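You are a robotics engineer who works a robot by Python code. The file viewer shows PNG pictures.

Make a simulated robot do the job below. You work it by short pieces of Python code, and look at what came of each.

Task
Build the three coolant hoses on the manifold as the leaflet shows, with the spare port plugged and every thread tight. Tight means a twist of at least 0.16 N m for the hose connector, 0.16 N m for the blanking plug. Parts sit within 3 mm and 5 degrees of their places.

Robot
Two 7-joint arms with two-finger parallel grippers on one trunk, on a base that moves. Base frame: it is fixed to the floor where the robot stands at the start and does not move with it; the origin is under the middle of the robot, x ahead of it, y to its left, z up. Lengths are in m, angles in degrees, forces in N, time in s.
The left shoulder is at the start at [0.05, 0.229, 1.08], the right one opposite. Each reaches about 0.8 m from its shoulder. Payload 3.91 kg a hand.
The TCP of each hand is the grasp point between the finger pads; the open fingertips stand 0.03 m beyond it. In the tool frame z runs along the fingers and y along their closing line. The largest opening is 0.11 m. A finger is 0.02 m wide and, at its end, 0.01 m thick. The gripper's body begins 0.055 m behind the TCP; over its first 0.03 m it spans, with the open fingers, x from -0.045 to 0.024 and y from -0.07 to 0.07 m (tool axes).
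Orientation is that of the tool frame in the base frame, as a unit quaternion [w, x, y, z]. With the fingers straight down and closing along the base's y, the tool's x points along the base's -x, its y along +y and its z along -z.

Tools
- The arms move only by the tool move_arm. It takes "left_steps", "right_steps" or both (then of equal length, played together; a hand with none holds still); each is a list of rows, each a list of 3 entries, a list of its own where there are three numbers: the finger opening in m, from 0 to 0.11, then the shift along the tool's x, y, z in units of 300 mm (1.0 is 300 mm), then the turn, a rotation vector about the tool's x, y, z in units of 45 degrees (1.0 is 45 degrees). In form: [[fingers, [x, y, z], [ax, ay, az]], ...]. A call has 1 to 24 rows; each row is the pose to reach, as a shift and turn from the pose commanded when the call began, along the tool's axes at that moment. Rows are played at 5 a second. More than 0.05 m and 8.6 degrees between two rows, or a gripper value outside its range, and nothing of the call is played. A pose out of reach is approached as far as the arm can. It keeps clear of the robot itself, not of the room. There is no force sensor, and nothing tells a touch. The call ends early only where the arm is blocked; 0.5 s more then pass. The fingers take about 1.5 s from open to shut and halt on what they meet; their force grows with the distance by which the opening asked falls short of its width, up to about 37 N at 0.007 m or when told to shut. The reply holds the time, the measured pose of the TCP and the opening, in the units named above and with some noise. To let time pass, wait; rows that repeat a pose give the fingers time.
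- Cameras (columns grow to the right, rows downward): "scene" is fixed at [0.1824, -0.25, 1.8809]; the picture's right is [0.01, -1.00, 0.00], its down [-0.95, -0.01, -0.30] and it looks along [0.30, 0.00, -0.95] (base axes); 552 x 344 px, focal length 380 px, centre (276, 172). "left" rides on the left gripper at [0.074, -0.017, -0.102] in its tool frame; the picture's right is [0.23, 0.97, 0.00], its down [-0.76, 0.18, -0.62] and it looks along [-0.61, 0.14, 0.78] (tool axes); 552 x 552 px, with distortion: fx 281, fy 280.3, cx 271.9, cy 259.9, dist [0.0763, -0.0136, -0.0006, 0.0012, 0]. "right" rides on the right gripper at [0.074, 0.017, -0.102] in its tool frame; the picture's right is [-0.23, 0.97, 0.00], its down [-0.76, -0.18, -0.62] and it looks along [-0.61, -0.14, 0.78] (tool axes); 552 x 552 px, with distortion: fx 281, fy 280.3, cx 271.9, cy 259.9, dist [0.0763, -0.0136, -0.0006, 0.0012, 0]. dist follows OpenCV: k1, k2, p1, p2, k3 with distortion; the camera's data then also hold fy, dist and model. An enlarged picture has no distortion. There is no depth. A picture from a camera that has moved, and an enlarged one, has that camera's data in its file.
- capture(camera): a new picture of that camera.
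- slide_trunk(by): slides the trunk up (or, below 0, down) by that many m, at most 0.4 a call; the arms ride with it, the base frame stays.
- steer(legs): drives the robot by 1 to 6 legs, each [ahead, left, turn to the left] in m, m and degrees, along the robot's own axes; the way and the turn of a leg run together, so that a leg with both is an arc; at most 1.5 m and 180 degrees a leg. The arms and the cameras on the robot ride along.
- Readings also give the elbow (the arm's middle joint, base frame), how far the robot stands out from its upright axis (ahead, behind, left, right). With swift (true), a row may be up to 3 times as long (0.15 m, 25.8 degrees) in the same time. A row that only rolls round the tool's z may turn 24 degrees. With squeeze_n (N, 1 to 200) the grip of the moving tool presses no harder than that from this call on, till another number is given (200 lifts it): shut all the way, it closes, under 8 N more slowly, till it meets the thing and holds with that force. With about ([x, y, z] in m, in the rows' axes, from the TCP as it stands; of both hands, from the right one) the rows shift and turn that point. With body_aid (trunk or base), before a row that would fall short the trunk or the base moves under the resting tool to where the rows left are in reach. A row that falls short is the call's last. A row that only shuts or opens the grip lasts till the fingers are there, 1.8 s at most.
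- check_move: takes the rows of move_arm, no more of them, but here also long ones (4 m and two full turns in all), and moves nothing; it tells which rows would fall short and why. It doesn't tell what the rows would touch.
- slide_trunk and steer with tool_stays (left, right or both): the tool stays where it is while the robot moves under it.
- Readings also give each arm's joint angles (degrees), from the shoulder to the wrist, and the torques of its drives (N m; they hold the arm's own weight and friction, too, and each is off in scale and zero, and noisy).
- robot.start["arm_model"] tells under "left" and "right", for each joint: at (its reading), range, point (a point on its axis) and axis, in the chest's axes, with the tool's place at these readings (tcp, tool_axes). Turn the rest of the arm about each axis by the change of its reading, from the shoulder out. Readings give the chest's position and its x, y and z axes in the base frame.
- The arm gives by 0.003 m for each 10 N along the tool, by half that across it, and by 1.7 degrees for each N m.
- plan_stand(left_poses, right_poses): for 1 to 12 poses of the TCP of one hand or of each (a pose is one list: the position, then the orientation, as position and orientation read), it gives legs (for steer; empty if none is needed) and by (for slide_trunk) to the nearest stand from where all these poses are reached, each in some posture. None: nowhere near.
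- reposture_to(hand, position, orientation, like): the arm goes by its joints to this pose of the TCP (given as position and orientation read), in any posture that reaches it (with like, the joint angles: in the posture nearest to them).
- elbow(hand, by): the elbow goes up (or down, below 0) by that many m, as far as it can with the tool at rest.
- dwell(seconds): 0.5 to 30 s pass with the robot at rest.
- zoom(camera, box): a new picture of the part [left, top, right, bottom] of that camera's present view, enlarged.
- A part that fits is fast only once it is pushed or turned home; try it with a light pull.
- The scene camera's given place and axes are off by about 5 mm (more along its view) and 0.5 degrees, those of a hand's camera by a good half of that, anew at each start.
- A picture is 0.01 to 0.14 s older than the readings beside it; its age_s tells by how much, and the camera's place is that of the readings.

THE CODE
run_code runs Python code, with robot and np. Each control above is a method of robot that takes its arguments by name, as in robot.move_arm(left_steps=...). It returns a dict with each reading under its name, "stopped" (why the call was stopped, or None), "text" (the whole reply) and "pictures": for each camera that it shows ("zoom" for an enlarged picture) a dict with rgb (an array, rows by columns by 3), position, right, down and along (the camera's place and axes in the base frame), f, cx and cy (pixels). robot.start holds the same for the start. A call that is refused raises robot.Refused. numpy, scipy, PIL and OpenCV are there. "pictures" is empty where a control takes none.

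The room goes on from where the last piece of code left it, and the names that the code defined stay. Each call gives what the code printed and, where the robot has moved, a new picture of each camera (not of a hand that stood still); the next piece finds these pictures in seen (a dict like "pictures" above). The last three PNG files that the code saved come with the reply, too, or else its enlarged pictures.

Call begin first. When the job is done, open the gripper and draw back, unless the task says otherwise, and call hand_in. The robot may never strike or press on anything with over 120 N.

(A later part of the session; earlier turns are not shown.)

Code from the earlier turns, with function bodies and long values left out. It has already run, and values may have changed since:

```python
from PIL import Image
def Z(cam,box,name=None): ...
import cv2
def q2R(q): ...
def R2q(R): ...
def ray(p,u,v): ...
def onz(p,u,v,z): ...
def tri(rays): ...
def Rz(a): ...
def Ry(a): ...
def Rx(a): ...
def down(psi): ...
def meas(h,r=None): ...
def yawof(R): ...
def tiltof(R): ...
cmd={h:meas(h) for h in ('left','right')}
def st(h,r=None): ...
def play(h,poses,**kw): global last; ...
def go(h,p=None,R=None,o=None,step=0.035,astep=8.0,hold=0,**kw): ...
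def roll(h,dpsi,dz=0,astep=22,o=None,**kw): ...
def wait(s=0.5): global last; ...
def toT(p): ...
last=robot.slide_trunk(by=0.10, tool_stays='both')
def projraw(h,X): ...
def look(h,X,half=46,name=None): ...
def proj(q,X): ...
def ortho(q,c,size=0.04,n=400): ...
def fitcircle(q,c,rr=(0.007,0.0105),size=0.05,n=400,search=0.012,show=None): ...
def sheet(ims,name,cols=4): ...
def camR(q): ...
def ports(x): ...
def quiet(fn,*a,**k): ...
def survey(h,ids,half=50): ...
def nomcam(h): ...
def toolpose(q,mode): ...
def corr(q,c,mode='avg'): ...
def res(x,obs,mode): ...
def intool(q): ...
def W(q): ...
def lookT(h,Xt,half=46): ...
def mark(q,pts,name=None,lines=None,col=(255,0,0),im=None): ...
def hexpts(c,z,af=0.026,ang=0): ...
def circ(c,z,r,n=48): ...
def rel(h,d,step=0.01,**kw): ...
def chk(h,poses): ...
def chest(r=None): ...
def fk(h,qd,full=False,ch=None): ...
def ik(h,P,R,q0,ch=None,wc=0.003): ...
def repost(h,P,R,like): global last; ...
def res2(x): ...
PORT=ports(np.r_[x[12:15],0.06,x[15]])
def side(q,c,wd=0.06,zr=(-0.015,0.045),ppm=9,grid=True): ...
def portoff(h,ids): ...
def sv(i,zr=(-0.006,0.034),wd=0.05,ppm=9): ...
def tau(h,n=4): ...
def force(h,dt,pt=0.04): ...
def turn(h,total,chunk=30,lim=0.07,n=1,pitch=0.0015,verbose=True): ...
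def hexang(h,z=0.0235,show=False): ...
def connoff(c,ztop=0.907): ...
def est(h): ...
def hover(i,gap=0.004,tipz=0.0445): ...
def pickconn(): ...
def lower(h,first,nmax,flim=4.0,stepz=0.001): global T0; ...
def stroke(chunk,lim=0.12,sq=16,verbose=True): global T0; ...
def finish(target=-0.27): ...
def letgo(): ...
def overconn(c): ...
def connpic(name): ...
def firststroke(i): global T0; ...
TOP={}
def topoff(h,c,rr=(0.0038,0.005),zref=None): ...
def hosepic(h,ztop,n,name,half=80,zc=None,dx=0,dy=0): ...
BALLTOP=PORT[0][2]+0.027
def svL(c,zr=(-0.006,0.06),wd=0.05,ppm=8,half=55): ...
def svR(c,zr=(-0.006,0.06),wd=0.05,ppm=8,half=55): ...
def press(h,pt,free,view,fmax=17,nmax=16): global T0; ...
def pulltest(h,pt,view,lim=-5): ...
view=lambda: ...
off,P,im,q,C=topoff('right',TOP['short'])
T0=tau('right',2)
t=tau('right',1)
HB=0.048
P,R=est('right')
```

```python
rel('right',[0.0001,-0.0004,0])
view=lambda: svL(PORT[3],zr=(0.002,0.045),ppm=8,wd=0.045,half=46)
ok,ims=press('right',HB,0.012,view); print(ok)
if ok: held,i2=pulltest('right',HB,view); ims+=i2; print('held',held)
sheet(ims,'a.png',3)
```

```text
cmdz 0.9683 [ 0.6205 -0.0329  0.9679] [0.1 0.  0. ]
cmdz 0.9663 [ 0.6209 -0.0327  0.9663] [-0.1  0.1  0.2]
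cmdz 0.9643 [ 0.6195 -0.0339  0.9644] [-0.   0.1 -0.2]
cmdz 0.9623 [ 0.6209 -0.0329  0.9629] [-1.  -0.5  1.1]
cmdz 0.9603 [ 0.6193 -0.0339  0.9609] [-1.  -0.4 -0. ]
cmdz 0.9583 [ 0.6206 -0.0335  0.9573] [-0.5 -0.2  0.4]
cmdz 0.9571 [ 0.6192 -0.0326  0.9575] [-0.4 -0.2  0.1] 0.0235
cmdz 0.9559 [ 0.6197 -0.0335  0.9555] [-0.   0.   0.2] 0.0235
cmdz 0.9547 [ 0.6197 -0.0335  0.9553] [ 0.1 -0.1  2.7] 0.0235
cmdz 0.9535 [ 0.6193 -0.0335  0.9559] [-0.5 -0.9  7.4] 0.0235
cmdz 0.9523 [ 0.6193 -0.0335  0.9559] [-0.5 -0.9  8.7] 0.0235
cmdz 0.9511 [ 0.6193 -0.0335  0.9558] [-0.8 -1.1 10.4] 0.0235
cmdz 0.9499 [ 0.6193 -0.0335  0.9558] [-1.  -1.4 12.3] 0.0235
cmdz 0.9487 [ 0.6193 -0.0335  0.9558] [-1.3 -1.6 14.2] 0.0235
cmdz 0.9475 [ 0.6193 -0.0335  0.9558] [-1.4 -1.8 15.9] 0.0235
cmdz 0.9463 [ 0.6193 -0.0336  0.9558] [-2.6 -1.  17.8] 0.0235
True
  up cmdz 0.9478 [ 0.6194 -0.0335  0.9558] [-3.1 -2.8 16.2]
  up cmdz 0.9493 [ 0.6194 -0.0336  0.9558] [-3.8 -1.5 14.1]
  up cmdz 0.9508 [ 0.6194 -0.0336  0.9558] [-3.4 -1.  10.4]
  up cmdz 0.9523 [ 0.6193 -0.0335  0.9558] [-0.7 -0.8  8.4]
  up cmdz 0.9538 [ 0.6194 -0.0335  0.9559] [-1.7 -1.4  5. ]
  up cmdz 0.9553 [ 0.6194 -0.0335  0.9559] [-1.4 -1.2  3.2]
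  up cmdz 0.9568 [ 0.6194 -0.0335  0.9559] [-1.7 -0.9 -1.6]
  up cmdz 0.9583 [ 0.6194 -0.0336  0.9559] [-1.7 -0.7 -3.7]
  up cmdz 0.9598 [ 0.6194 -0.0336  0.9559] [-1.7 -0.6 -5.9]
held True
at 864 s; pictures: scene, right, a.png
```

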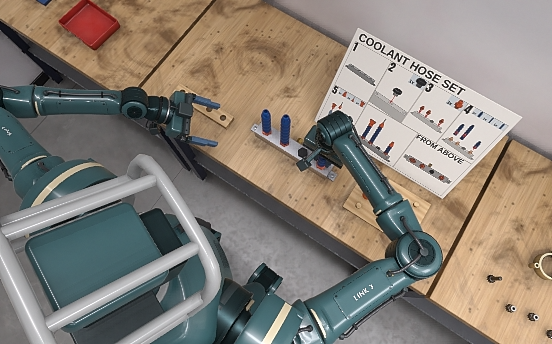

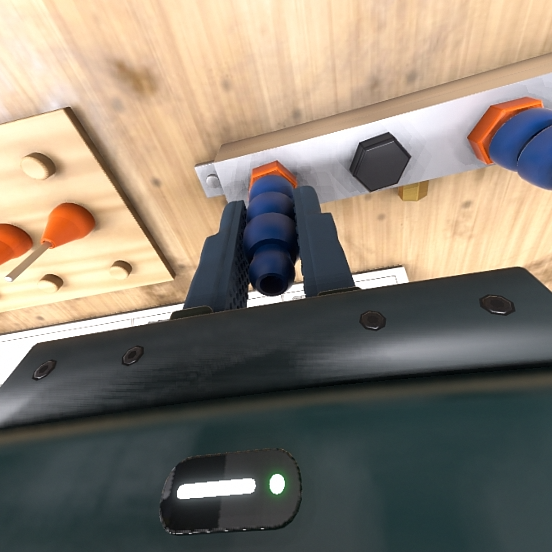

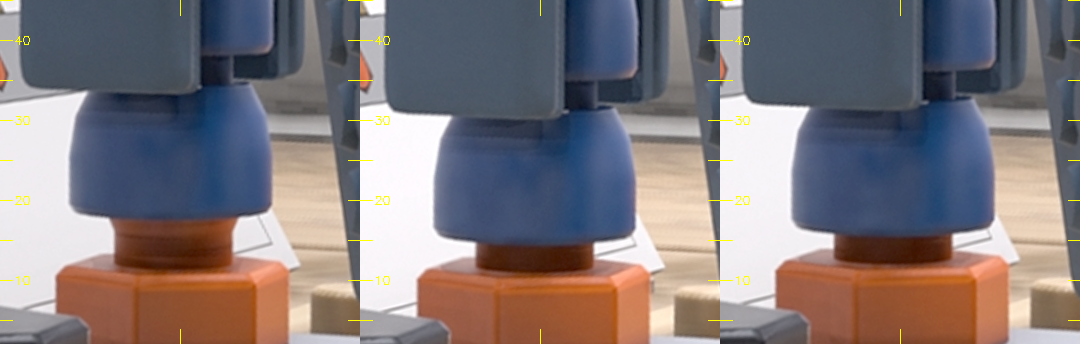

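```python
go('right',o=0.04,hold=1); wait(0.5)
rel('right',[0,0,0.03],step=0.01); rel('right',[0,0,0.045],step=0.02)
go('right',[TOP['round'][0],TOP['round'][1],1.03],o=0.042); wait(0.5)
rays=[]
off,P,im,q,C=topoff('right',TOP['round'],rr=(0.004,0.0056)); rays.append(ray(W(q),*proj(W(q),C)[0])); ims=[im]
roll('right',90); go('right',[TOP['round'][0],TOP['round'][1],0.95],step=0.015); wait(0.6); st('right')
off,P,im,q,C=topoff('right',TOP['round'],rr=(0.004,0.0056)); rays.append(ray(W(q),*proj(W(q),C)[0])); ims.append(im)
print(tri(rays)); sheet(ims,'a.png',2)
```

```text
top [ 0.6295 -0.2406  0.9057] r 4.98 s 0.96 tool [ 0.6304 -0.2416  1.0281] off mm [-1.   0.6]
right t 873.9 p [ 0.6287 -0.2387  0.9495] yaw 90.1 tilt [0. 0.] err mm [-0.9  1.2 -0.5] open 0.0417 q [80.3, 56.4, -87.7, 93.2, 84.4, -84.5, -52.8] tau [12.33, 2.32, 7.95, 0.65, 0.19, 0.06, 0.05] 
top [ 0.6294 -0.2397  0.9057] r 4.96 s 0.96 tool [ 0.6293 -0.2387  0.9506] off mm [ 0.05 -1.04]
(array([ 0.6291, -0.2405,  0.9072]), [8.043164388111388e-05, 8.043164388119501e-05])
at 874 s; pictures: scene, right, a.png
```

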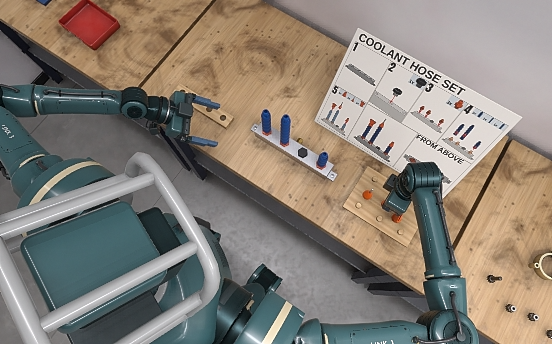

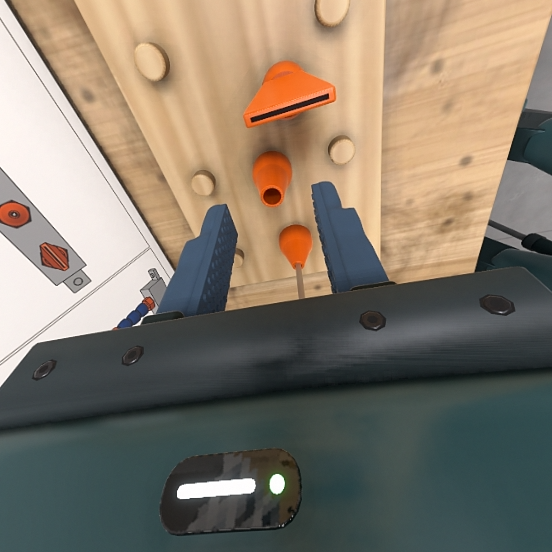

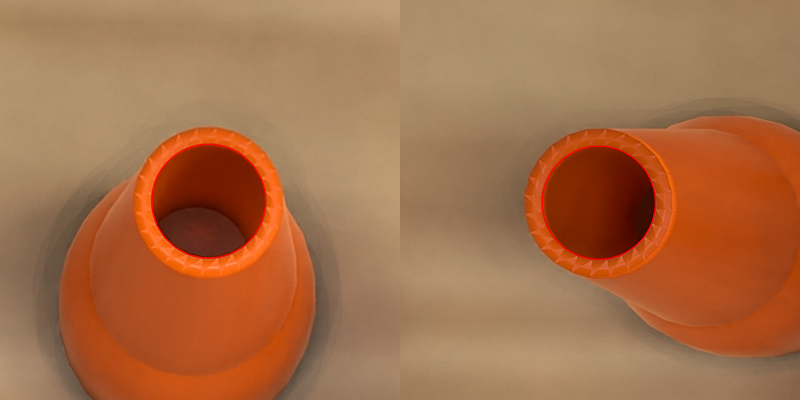

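```python
qF=W(look('right',TOP['flat'],60)); Image.fromarray(ortho(qF,TOP['flat'],0.06,600)).save('b.png'); print(TOP['flat'])
TOP['round']=np.array([0.6293,-0.2401,0.9063])
rel('right',[0,-0.0013,-0.03],step=0.01); wait(0.5)
off,P,im,q,C=topoff('right',TOP['round'],rr=(0.004,0.0056))
rel('right',[off[0]*0.7,off[1]*0.7,0.8995-cmd['right'][0][2]],step=0.007); wait(0.6); st('right')
off,P,im,q,C=topoff('right',TOP['round'],rr=(0.004,0.0056))
def nozpic(name,zb,zt=None,rt=0.005,half=55):
    q=lookT('right',[0,0,0.015],half); qt=intool(q)
    L=[circ([0,0],zb-0.002,0.0125),circ([0,0],zb-0.008,0.0125)]+([circ([0,0],zt,rt)] if zt is not None else [])
    mark(qt,[],name,L,col=(0,255,0)); return qt
qt=nozpic('a.png',P[2]-0.866,P[2]-0.9063)
```

```text
[ 0.6128 -0.2819  0.9134]
top [ 0.6288 -0.24    0.9063] r 4.88 s 0.94 tool [ 0.6285 -0.2415  0.9208] off mm [0.25 1.51]
right t 877.1 p [ 0.6316 -0.2392  0.8995] yaw 90.1 tilt [0. 0.] err mm [1.8 0.9 0. ] open 0.0417 q [74.9, 54.7, -89.0, 90.0, 81.2, -78.7, -53.7] tau [12.45, 2.95, 7.62, 0.93, 0.17, 0.02, 0.04] 
top [ 0.6297 -0.2392  0.9063] r 4.86 s 0.90 tool [ 0.631  -0.2392  0.9   ] off mm [-1.29  0.06]
at 877 s; pictures: scene, right, b.png, a.png
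```

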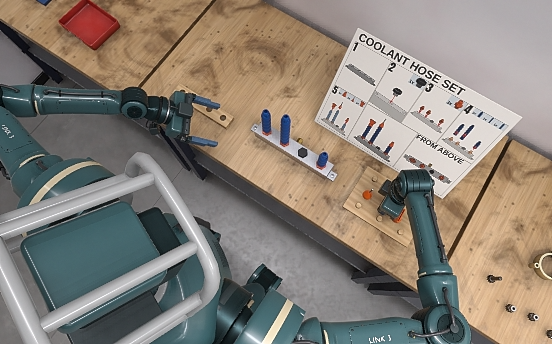

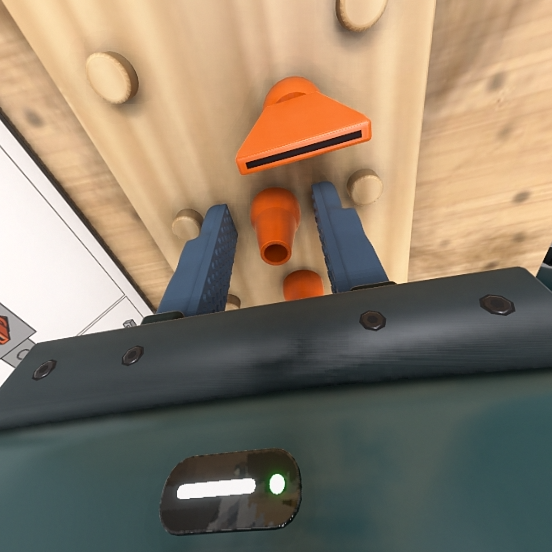

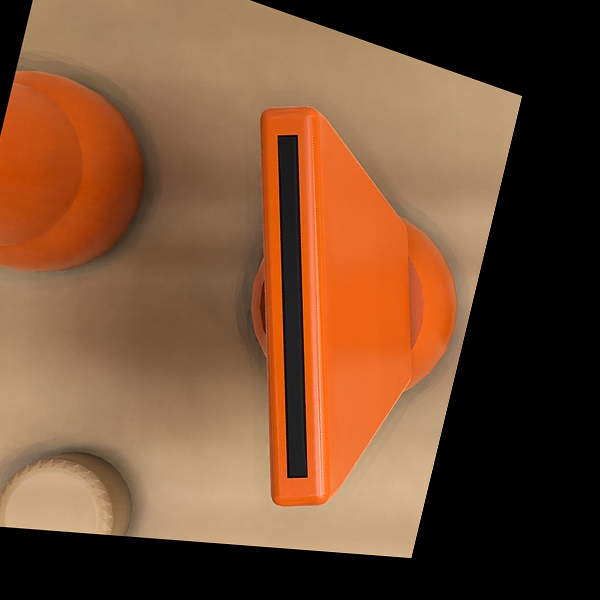

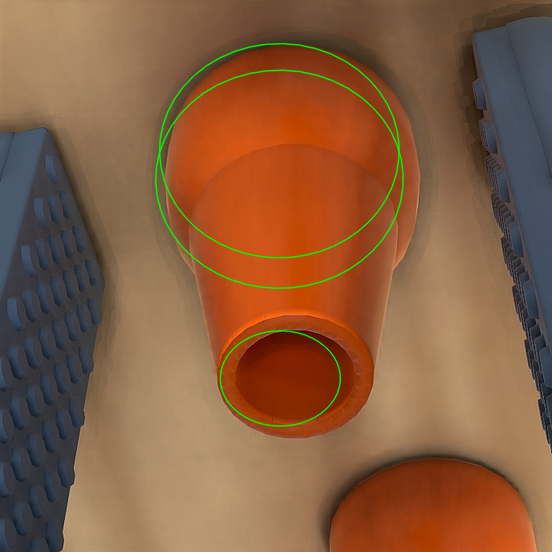

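```python
rel('right',[-0.0011,0,-0.0005]); wait(0.5); T0=tau('right',2)
go('right',o=0.0,hold=1,squeeze_n=200); t=tau('right',2); st('right'); print(force('right',t-T0))
rel('right',[0,0,0.012],step=0.003); t=tau('right',1); print(meas('right')[0],force('right',t-T0).round(1))
rel('right',[0,0,0.02],step=0.005); wait(0.5); nozpic('b.png',0.0333,-0.007)
go('left',[0.515,0.27,1.0],Rz(-66)@Ry(-55)@down(0),step=0.02)
HB=0.033; HT={0:PORT[0][2]+0.027+0.1015,1:PORT[0][2]+0.027+0.1421,3:PORT[0][2]+0.027+0.0609}
go('right',[0.629,-0.24,1.05],step=0.03); go('right',[PORT[3][0],PORT[3][1],1.05],step=0.03)
go('right',[PORT[3][0],PORT[3][1],HT[3]+HB+0.005],step=0.01); wait(0.6); st('right')
P,R=est('right'); c=np.r_[PORT[3][:2],HT[3]]; print('bottom',(P+R[:,2]*HB-c)*1000)
sheet([svL(c,zr=(-0.03,0.036),ppm=9,half=46),svR(c,zr=(-0.04,0.026),ppm=9)],'a.png',2)
```

```text
right t 881.2 p [ 0.6288 -0.2399  0.8994] yaw 90.1 tilt [0.05 0.1 ] err mm [0.1 0.2 0.4] open 0.0242 q [74.9, 54.9, -89.0, 90.4, 81.2, -78.7, -53.4] tau [12.03, 2.56, 7.61, 0.92, 0.16, 0.04, 0.05] 
[0.0449 0.0152 0.3291]
[ 0.6284 -0.2402  0.9104] [-0.  -0.   0.1]
right t 890.3 p [ 0.6196 -0.0356  1.0203] yaw 90.1 tilt [0.05 0.1 ] err mm [ 1.  -2.2  0.1] open 0.0242 q [85.5, 30.0, -82.2, 94.3, 86.5, -95.8, -25.8] tau [14.03, 0.54, 7.85, 0.38, 0.19, 0.04, 0.04] 
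bottom [ 0.8926 -1.1172  5.4361]
at 890 s; pictures: scene, right, left, b.png, a.png
```

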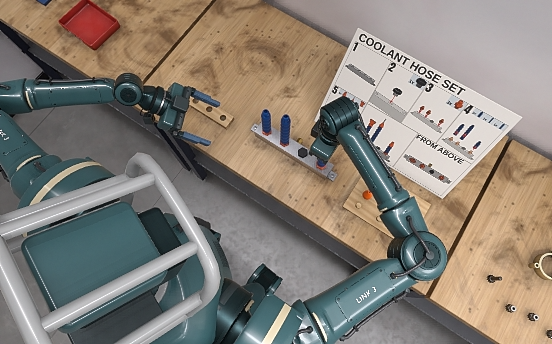

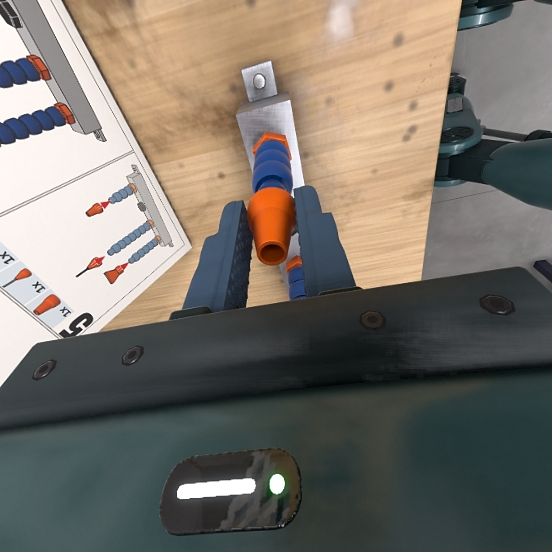

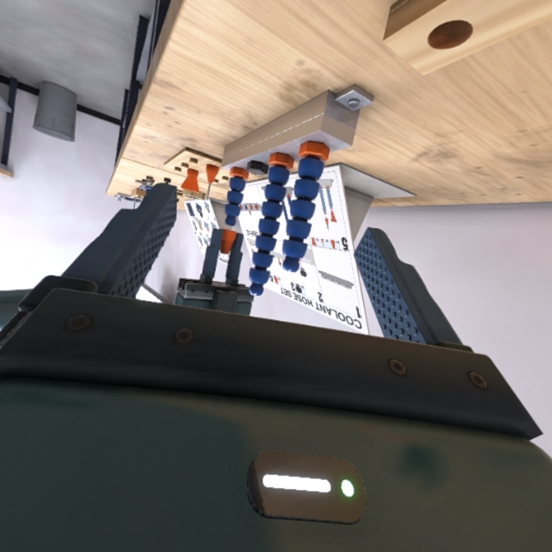

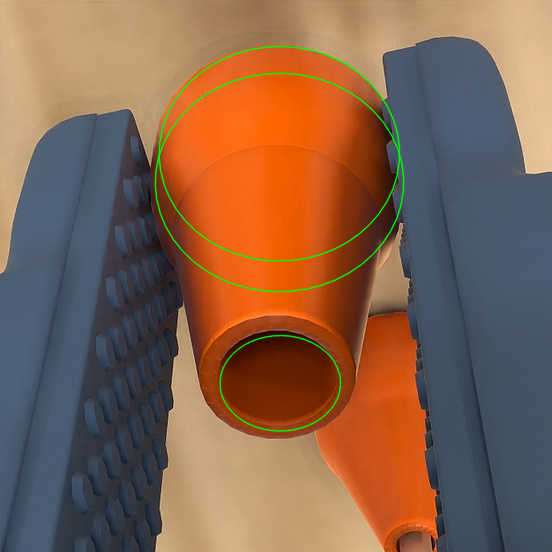

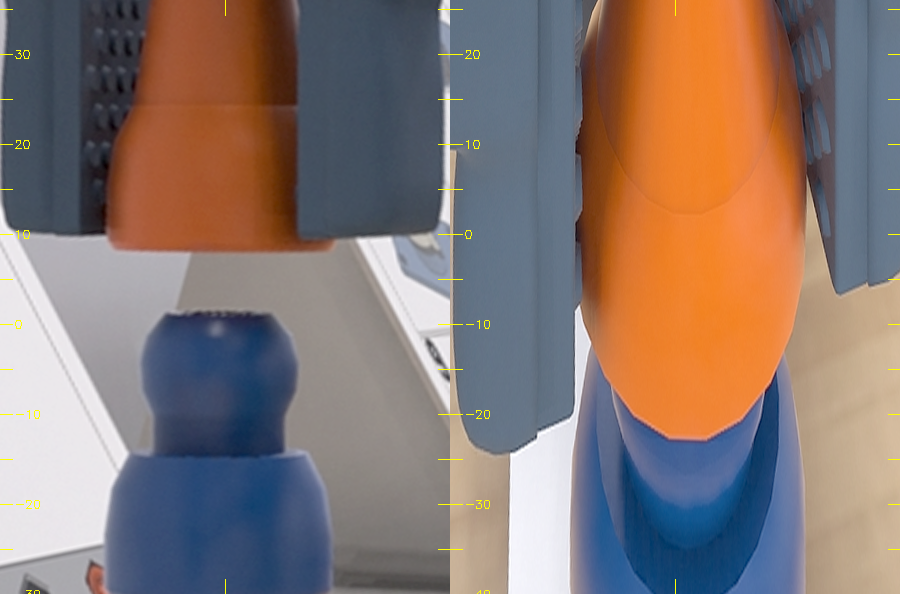

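```python
rel('right',[-0.0003,0.0011,-0.0045],step=0.002); wait(0.6); st('right')
P,R=est('right'); print('bottom',(P+R[:,2]*HB-c)*1000)
sheet([svL(c,zr=(-0.03,0.036),ppm=9,half=46),svR(c,zr=(-0.04,0.026),ppm=9)],'a.png',2)
```

```text
right t 891.9 p [ 0.6171 -0.0321  1.0143] yaw 90.1 tilt [0.05 0.1 ] err mm [-1.2  0.2 -1.4] open 0.0242 q [85.0, 29.7, -82.4, 94.2, 86.1, -95.4, -25.7] tau [13.88, 0.56, 7.97, 0.5, 0.16, 0.02, 0.04] 
bottom [-0.8443  1.1463 -0.4392]
at 892 s; pictures: scene, right, a.png
```

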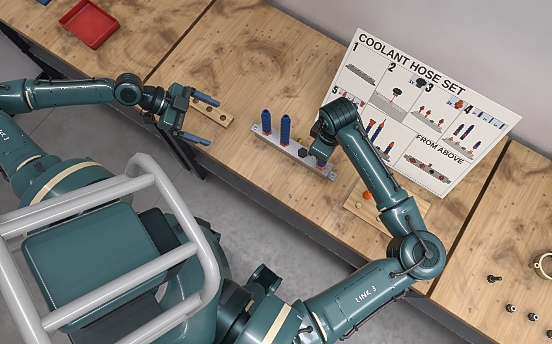

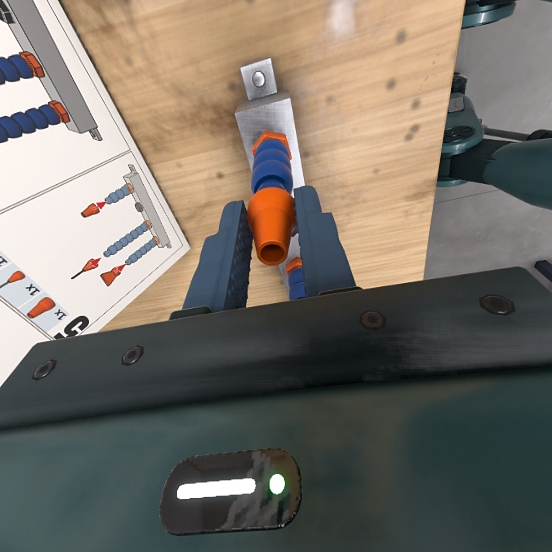

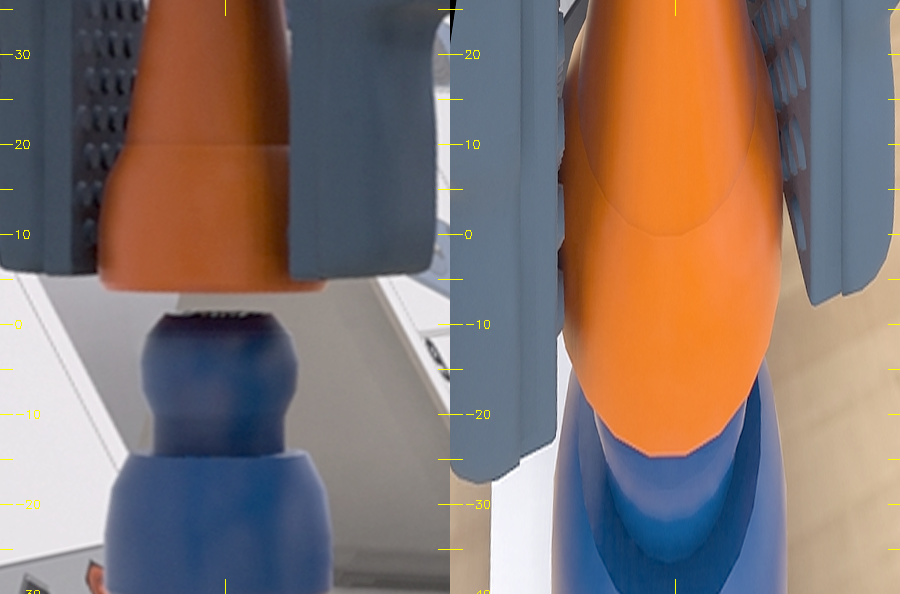

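```python
rel('right',[-0.0004,-0.0005,0])
view=lambda: svL(c,zr=(-0.035,0.015),ppm=7,wd=0.05,half=46)
ok,ims=press('right',HB,0.012,view); print(ok)
if ok: held,i2=pulltest('right',HB,view); ims+=i2; print('held',held)
sheet(ims,'a.png',3)
```

```text
cmdz 1.0137 [ 0.618  -0.0333  1.0132] [ 0.1  0.1 -0.3]
cmdz 1.0117 [ 0.6171 -0.0329  1.0119] [-0.   0.1 -0.3]
cmdz 1.0097 [ 0.6175 -0.0322  1.0098] [ 0.1  0.  -0.5]
cmdz 1.0077 [ 0.6194 -0.0335  1.0093] [ 2.  -1.8  2.1]
cmdz 1.0057 [ 0.6198 -0.0336  1.0079] [ 1.7 -2.5  4.4]
cmdz 1.0037 [ 0.6198 -0.0336  1.0075] [ 1.4 -2.8  7.1]
early contact
False
at 900 s; pictures: scene, right, a.png
```

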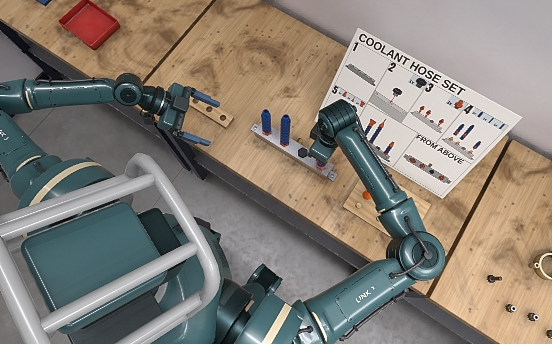

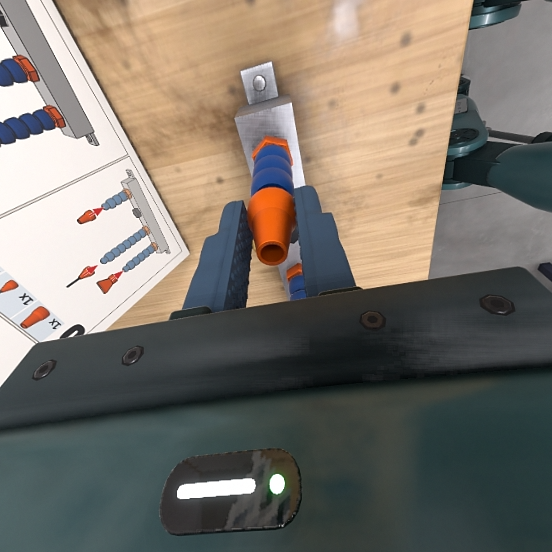

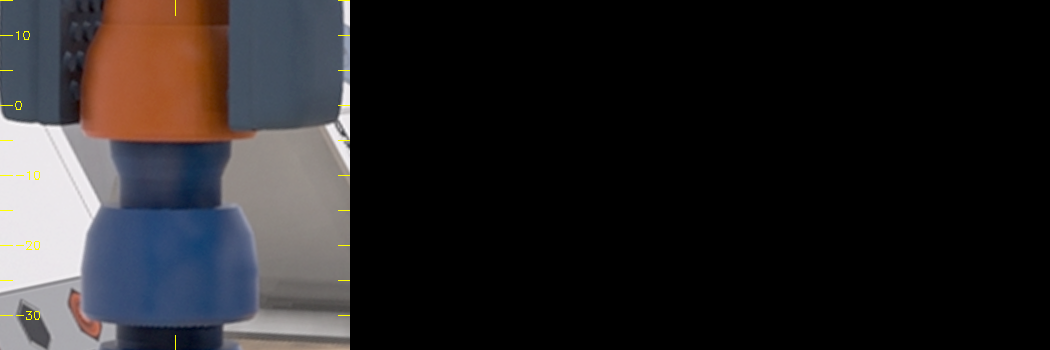

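```python
def pressmore(h,pt,view,fmax=17,nmax=12,give=0.00012):
    ims=[]
    F=force(h,tau(h,2)-T0,pt)
    for k in range(nmax):
        lat=np.clip(F[:2]*give,-0.0004,0.0004) if np.hypot(*F[:2])>1.5 else np.zeros(2)
        rel(h,[lat[0],lat[1],-0.0012]); F=force(h,tau(h,2)-T0,pt); print('cmd',cmd[h][0],meas(h)[0],F.round(1),last[h+'_opening']); ims.append(view())
        if F[2]>fmax or np.hypot(*F[:2])>10: break
    return F,ims
rel('right',[0.0004,-0.0007,0]); print(force('right',tau('right',2)-T0,HB),meas('right')[0])
view=lambda: svL(c,zr=(-0.035,0.015),ppm=5,wd=0.05,half=46)
F,ims=pressmore('right',HB,view); sheet(ims,'a.png',5)
```

```text
[ 0.2996 -1.6215  7.892 ] [ 0.6198 -0.0336  1.0074]
cmd [ 0.6184 -0.0337  1.0025] [ 0.6188 -0.0318  1.0081] [ 0.1 -1.6  9.5] 0.0243
cmd [ 0.6184 -0.0339  1.0013] [ 0.6189 -0.0327  1.0069] [-0.1 -1.7 10.4] 0.0243
cmd [ 0.6184 -0.0341  1.0001] [ 0.6181 -0.0326  1.0058] [ 1.3 -0.7  9.7] 0.0243
cmd [ 0.6185 -0.0342  0.9989] [ 0.6184 -0.0326  1.0058] [-0.9 -0.5 13. ] 0.0243
cmd [ 0.6185 -0.0342  0.9977] [ 0.6182 -0.0328  1.0056] [-0.   0.1 14.4] 0.0243
cmd [ 0.6185 -0.0342  0.9965] [ 0.618  -0.0325  1.0053] [ 0.8 -0.7 15.8] 0.0243
cmd [ 0.6185 -0.0342  0.9953] [ 0.6182 -0.034   1.0012] [ 0.2  0.5 12.1] 0.0243
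cmd [ 0.6185 -0.0342  0.9941] [ 0.6187 -0.0336  1.0001] [-0.4 -1.2 13.5] 0.0243
cmd [ 0.6185 -0.0342  0.9929] [ 0.6186 -0.0337  1.0001] [ 0.6 -1.  14.5] 0.0243
cmd [ 0.6185 -0.0342  0.9917] [ 0.6187 -0.0339  1.    ] [-0.2  0.1 15.9] 0.0243
cmd [ 0.6185 -0.0342  0.9905] [ 0.6187 -0.0339  0.9999] [-0.5  0.  18.1] 0.0243
at 918 s; pictures: scene, right, a.png
```

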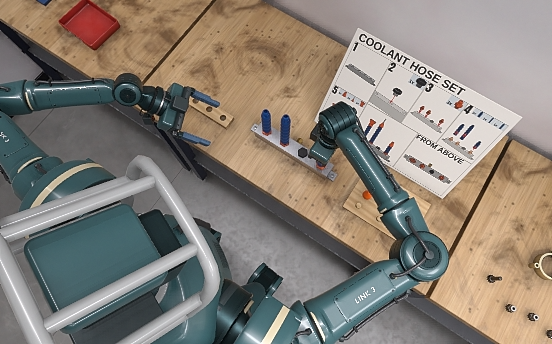

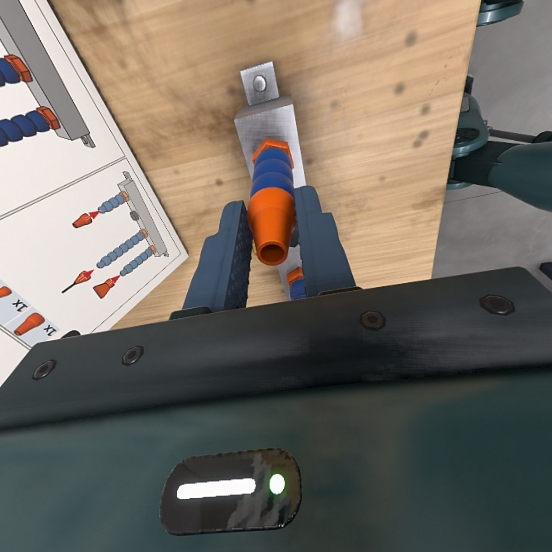

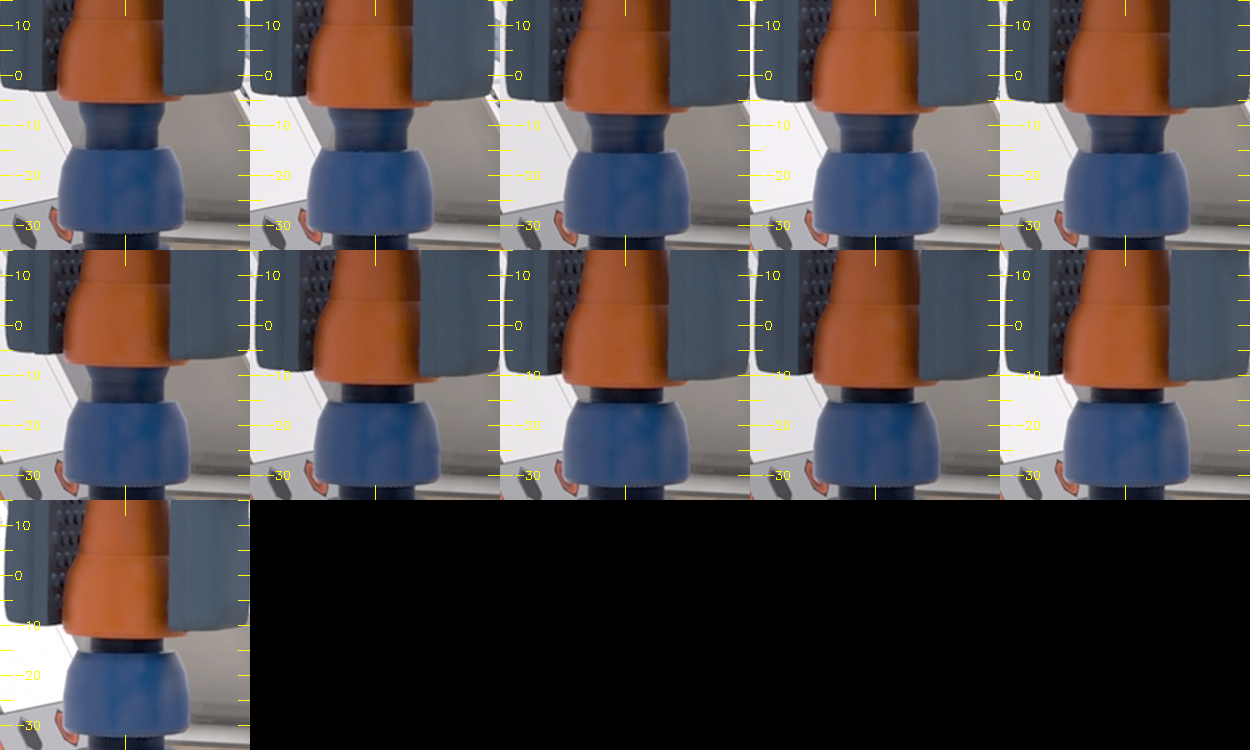

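```python
view=lambda: svL(PORT[3],zr=(0.0,0.10),ppm=6,wd=0.04,half=46)
ims=[view()]
for k in range(5):
    rel('right',[0,0,-0.0015]); F=force('right',tau('right',2)-T0,HB); print('cmd',cmd['right'][0],meas('right')[0],F.round(1),last['right_opening']); ims.append(view())
    if F[2]>28: break
sheet(ims,'a.png',len(ims))
```

```text
cmd [ 0.6185 -0.0342  0.989 ] [ 0.6188 -0.0339  0.9998] [-1.  -0.2 22. ] 0.0243
cmd [ 0.6185 -0.0342  0.9875] [ 0.6187 -0.0336  0.9998] [-1.9 -2.7 23.8] 0.0243
cmd [ 0.6185 -0.0342  0.986 ] [ 0.6187 -0.0338  0.9997] [-1.7 -1.2 27.2] 0.0243
cmd [ 0.6185 -0.0342  0.9845] [ 0.6186 -0.0336  0.9996] [-1.  -2.4 29. ] 0.0243
at 924 s; pictures: scene, a.png
```

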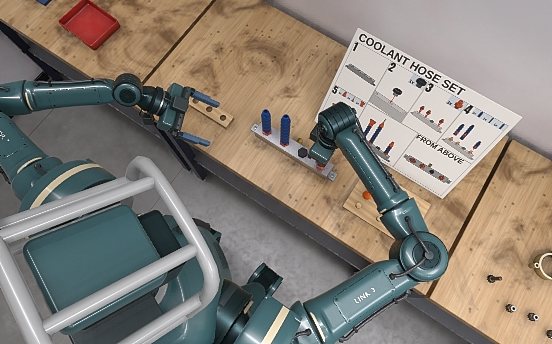

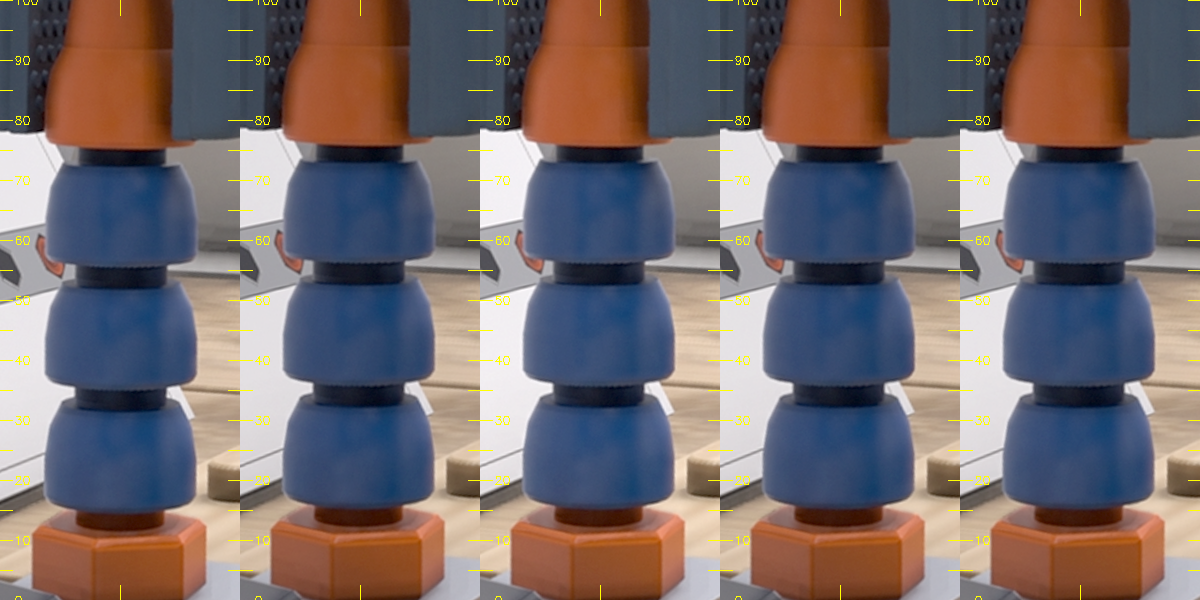

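```python
p=cmd['right'][0].copy(); p[2]=0.998; go('right',p,step=0.003)
held,ims=pulltest('right',HB,view,lim=-6); print(held)
sheet(ims+[view()],'a.png',2)
```

```text
up cmdz 0.9995 [ 0.6186 -0.0338  0.9998] [1.5 0.3 3.2]
  up cmdz 1.0010 [ 0.6187 -0.0341  0.9998] [ 1.5  2.3 -0.2]
  up cmdz 1.0025 [ 0.6187 -0.0341  0.9999] [ 1.8  3.  -3.8]
  up cmdz 1.0040 [ 0.6188 -0.0341  1.    ] [ 2.1  3.2 -5.5]
  up cmdz 1.0055 [ 0.6186 -0.034   1.    ] [ 3.   2.2 -7.1]
True
at 933 s; pictures: scene, a.png
```

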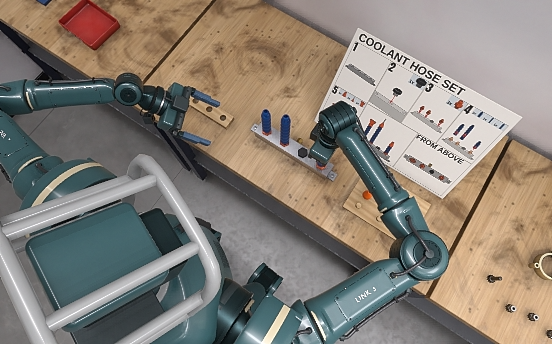

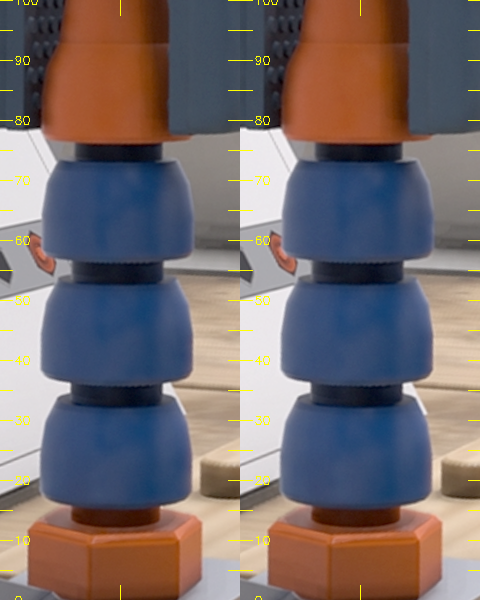

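```python
go('right',o=0.042,hold=1); wait(0.5)
rel('right',[0,0,0.03],step=0.01); rel('right',[0,0,0.05],step=0.02)
FL=np.array([0.6124,-0.2815,0.9134])
go('right',[0.615,-0.20,1.07]); go('right',[FL[0],FL[1],1.03]); roll('right',-88.5); go('right',[FL[0],FL[1],0.96],step=0.02); wait(0.6); st('right')
def slotfit(q,c,size=0.06,n=600):
    im=ortho(q,c,size,n); f_=im.astype(float); m=((f_[...,0]<75)&(f_.sum(2)>0)).astype(np.uint8)
    m=cv2.morphologyEx(m,cv2.MORPH_OPEN,np.ones((5,5),np.uint8))
    k,lab,stt,cen=cv2.connectedComponentsWithStats(m); best=None
    for i in range(1,k):
        yy,xx=np.nonzero(lab==i)
        if len(xx)<1500: continue
        ev,V=np.linalg.eigh(np.cov(xx,yy)); L,w=np.sqrt(12*ev[::-1])*size/n
        if 0.025<L<0.042 and w<0.004:
            d=V[:,1]; ang=(np.degrees(np.arctan2(-d[0],-d[1]))+45)%180-45
            best=(np.array([c[0]-(yy.mean()-(n-1)/2)*size/n,c[1]-(xx.mean()-(n-1)/2)*size/n,c[2]]),ang,L,w)
    return best,im
b,_=slotfit(qF,FL); print(b); rays=[ray(qF,*proj(qF,b[0])[0])]
q=look('right',FL,60); qw=W(q); b,im=slotfit(qw,FL); print(b,toolpose(q,'avg')[0]); rays.append(ray(qw,*proj(qw,b[0])[0])); print(tri(rays)); Image.fromarray(im).save('a.png')
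```

```text
right t 942.7 p [ 0.6123 -0.282   0.9595] yaw 1.7 tilt [0.11 0.03] err mm [-0.1 -0.5 -0.5] open 0.0421 q [79.8, 63.4, -85.4, 95.5, 85.0, -85.9, 30.8] tau [11.47, 2.42, 7.95, 0.53, 0.2, 0.03, 0.04] 
(array([ 0.6121, -0.2812,  0.9134]), np.float64(1.6350930226447247), np.float64(0.03421595641383395), np.float64(0.0019551396239737583))
(array([ 0.613 , -0.2813,  0.9134]), np.float64(1.7641420274223094), np.float64(0.03405880122263853), np.float64(0.001967776382694482)) [ 0.6121 -0.2815  0.9603]
(array([ 0.6122, -0.2813,  0.9147]), [0.0001461386531483821, 0.0001461386531482943])
at 943 s; pictures: scene, right, a.png
```

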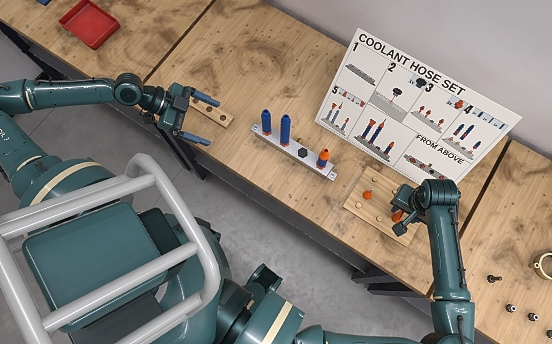

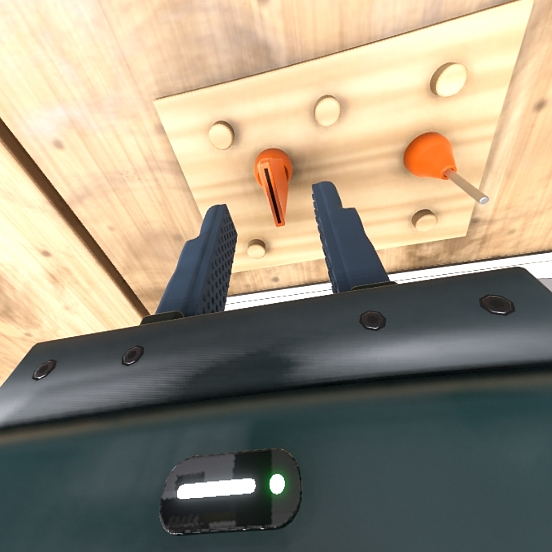

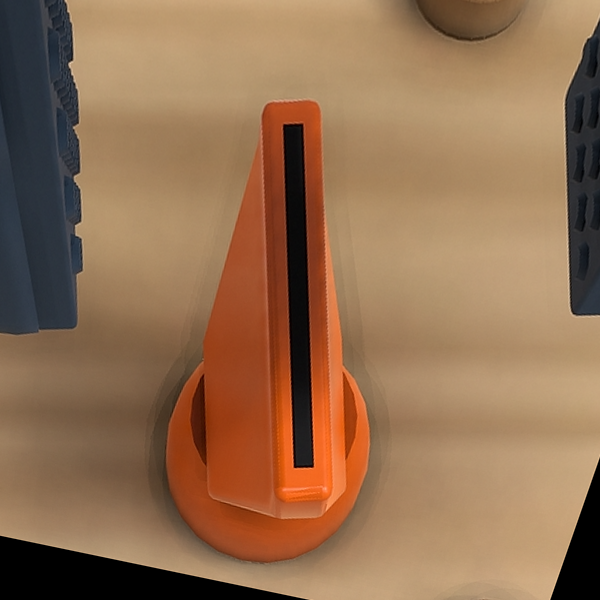

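```python
FL=np.array([0.6123,-0.2813,0.9142])
go('right',[FL[0],FL[1],0.8995],step=0.008); wait(0.6); st('right')
q=look('right',FL,65); qw=W(q); b,im=slotfit(qw,FL); P,R=toolpose(q,'avg'); print(b,P,yawof(R))
qt=nozpic('a.png',P[2]-0.866,half=65)
```

```text
right t 945.6 p [ 0.6108 -0.281   0.8991] yaw 1.7 tilt [0. 0.] err mm [-1.5  0.3 -0.4] open 0.0421 q [75.9, 61.5, -90.4, 92.6, 82.5, -77.5, 30.5] tau [10.88, 2.72, 7.69, 0.63, 0.18, 0.03, 0.03] 
(array([ 0.6113, -0.2808,  0.9142]), np.float64(1.7331050820491782), np.float64(0.03424092713599488), np.float64(0.0020389683663537706)) [ 0.6113 -0.2806  0.8996] 1.6851413858231683
at 946 s; pictures: scene, right, a.png
```

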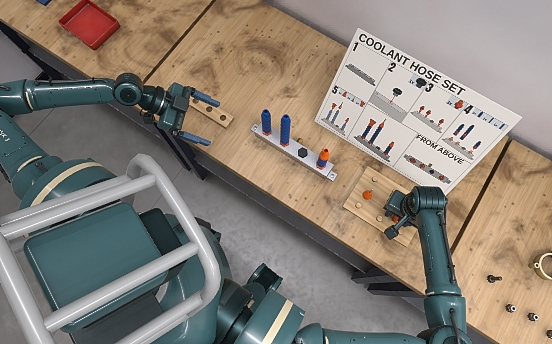

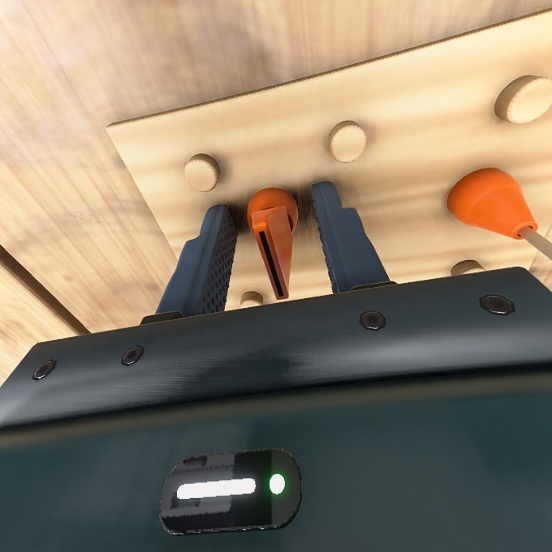

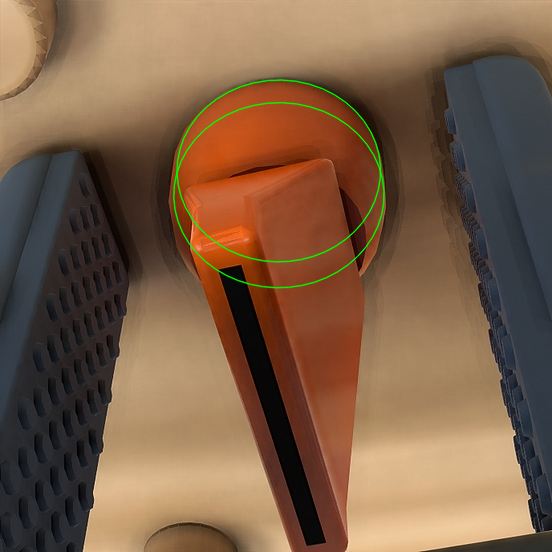

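```python
T0=tau('right',2)
go('right',o=0.0,hold=1,squeeze_n=200); t=tau('right',2); st('right'); print(force('right',t-T0))
rel('right',[0,0,0.012],step=0.003); t=tau('right',1); print(meas('right')[0],force('right',t-T0).round(1))
rel('right',[0,0,0.02],step=0.005); wait(0.5); nozpic('b.png',0.0336,half=65)
q=look('right',meas('right')[0]+[0,0,0.0146],65); P,R=toolpose(q,'avg'); b,im=slotfit(W(q),P+[0,0,0.0146]); print(b,P,yawof(R))
go('left',[0.515,0.28,1.04],Rz(-55)@Ry(-55)@down(0),step=0.02); st('left')
go('right',[0.612,-0.28,1.05],step=0.03); roll('right',88.5)
chk('right',[([0.60,-0.12,1.11],down(90)),([0.59,0.0,1.11],down(90)),([0.59,0.1466,1.11],down(90)),([0.6185,0.1466,1.09],down(90)),([0.6185,0.1466,1.02],down(90))]); print(last['text'])
```

```text
right t 948.5 p [ 0.6107 -0.2809  0.899 ] yaw 1.7 tilt [0. 0.] err mm [-1.6  0.4 -0.5] open 0.0244 q [75.8, 61.5, -90.4, 92.6, 82.5, -77.5, 30.5] tau [11.32, 2.56, 7.72, 0.76, 0.18, 0.05, 0.05] 
[-0.06    0.0311 -0.3165]
[ 0.6121 -0.2807  0.9104] [-0.2 -0.  -0.5]
(array([ 0.6126, -0.2817,  0.9468]), np.float64(1.7590826922803728), np.float64(0.03427373942992173), np.float64(0.0020554675337712104)) [ 0.6124 -0.2814  0.9322] 1.7113213761619717
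left t 952.8 p [0.5173 0.2808 1.0437] yaw -54.8 tilt [ 26.93 -38.5 ] err mm [2.3 0.8 3.7] open 0.0998 q [62.5, 89.8, -72.9, 136.0, 97.2, -28.9, -17.7] tau [5.63, 3.13, 5.4, 0.83, 0.14, 0.65, 0.0] 
every row is in reach
t: 955.3
left_position: [0.587, -0.0466, 1.0436]
left_orientation: [0.331, 0.616, 0.638, -0.322]
left_opening: 0.0998
left_joint angles: [61.7, 89.5, -73.6, 135.7, 96.5, -28.0, -18.3]
left_joint torques: [5.33, 3.76, 5.23, 1.09, 0.06, 0.76, 0.05]
left_elbow: [0.509, 0.3978, 1.1977]
right_position: [0.3609, -0.5668, 1.0502]
right_orientation: [0.0, -0.476, 0.879, 0.002]
right_opening: 0.0244
right_joint angles: [85.4, 62.9, -77.3, 95.9, 89.0, -98.8, -56.9]
right_joint torques: [10.97, 0.83, 8.01, 0.31, 0.09, 0.01, 0.07]
right_elbow: [0.0654, -0.5478, 1.1944]
right joints allow a turn about the tool's z of: [230.0, -110.0]
trunk travel left (down, up): [-0.423, 0.08]
robot x, y, heading: [0.1573, -0.0186, -32.6]
stands out: [0.525, 0.295, 0.601, 0.561]
chest position: [0.1554, -0.0171, 1.203]
chest axes: [[0.8417, -0.5399, 0.0], [0.5399, 0.8417, 0.0], [0.0, 0.0, 1.0]]
at 955 s; pictures: scene, right, left, b.png
```

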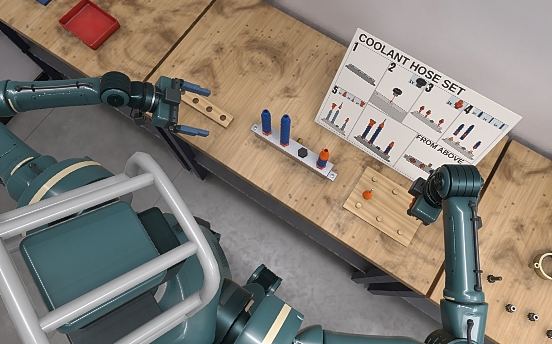

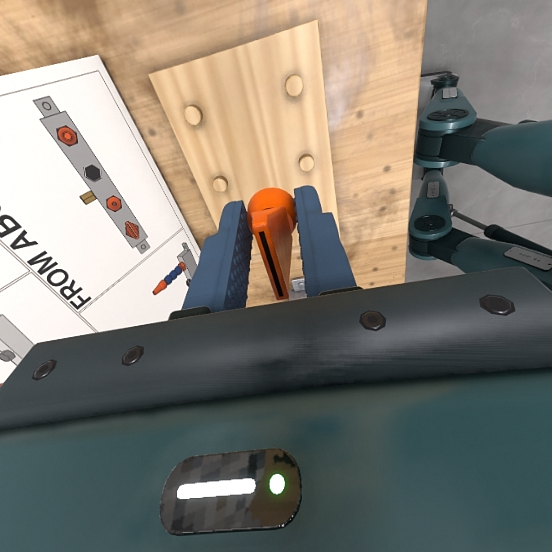

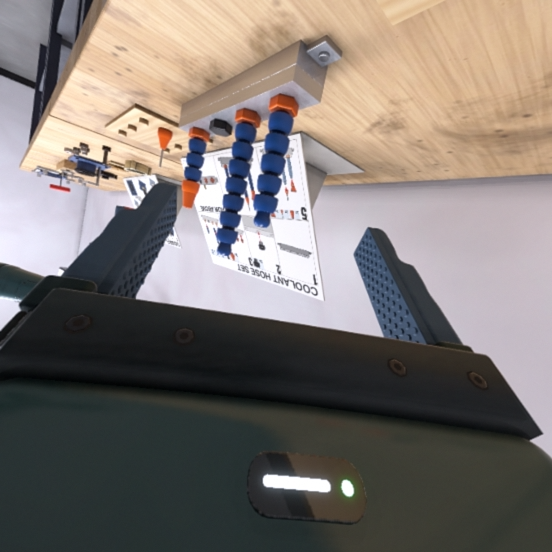

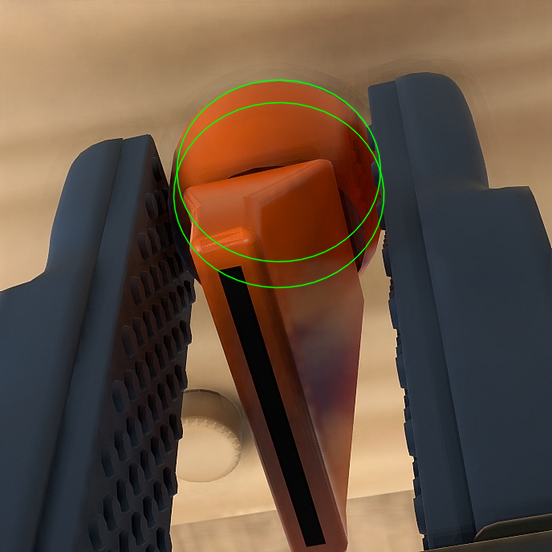

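```python
HB=0.0325; c=np.r_[PORT[0][:2],HT[0]]
go('right',[0.605,-0.2,1.112],down(90)); go('right',[0.59,-0.05,1.112]); go('right',[0.59,0.1466,1.112]); go('right',[c[0],c[1],1.10],step=0.015)
go('right',[c[0],c[1],c[2]+HB+0.006],step=0.01); wait(0.6); st('right')
P,R=est('right'); print('bottom',(P+R[:,2]*HB-c)*1000)
sheet([svL(c,zr=(-0.03,0.036),ppm=9,half=46),svR(c,zr=(-0.04,0.026),ppm=9)],'a.png',2)
```

```text
right t 962.2 p [0.6182 0.1464 1.061 ] yaw 89.7 tilt [ 0.1  -0.05] err mm [-0.3 -0.2 -0.3] open 0.0244 q [92.7, -1.4, -84.8, 68.8, 90.7, -95.8, -19.0] tau [14.67, 1.01, 7.45, -0.02, 0.18, 0.04, 0.05] 
bottom [-0.6418  0.6523  6.1894]
at 962 s; pictures: scene, right, a.png
```

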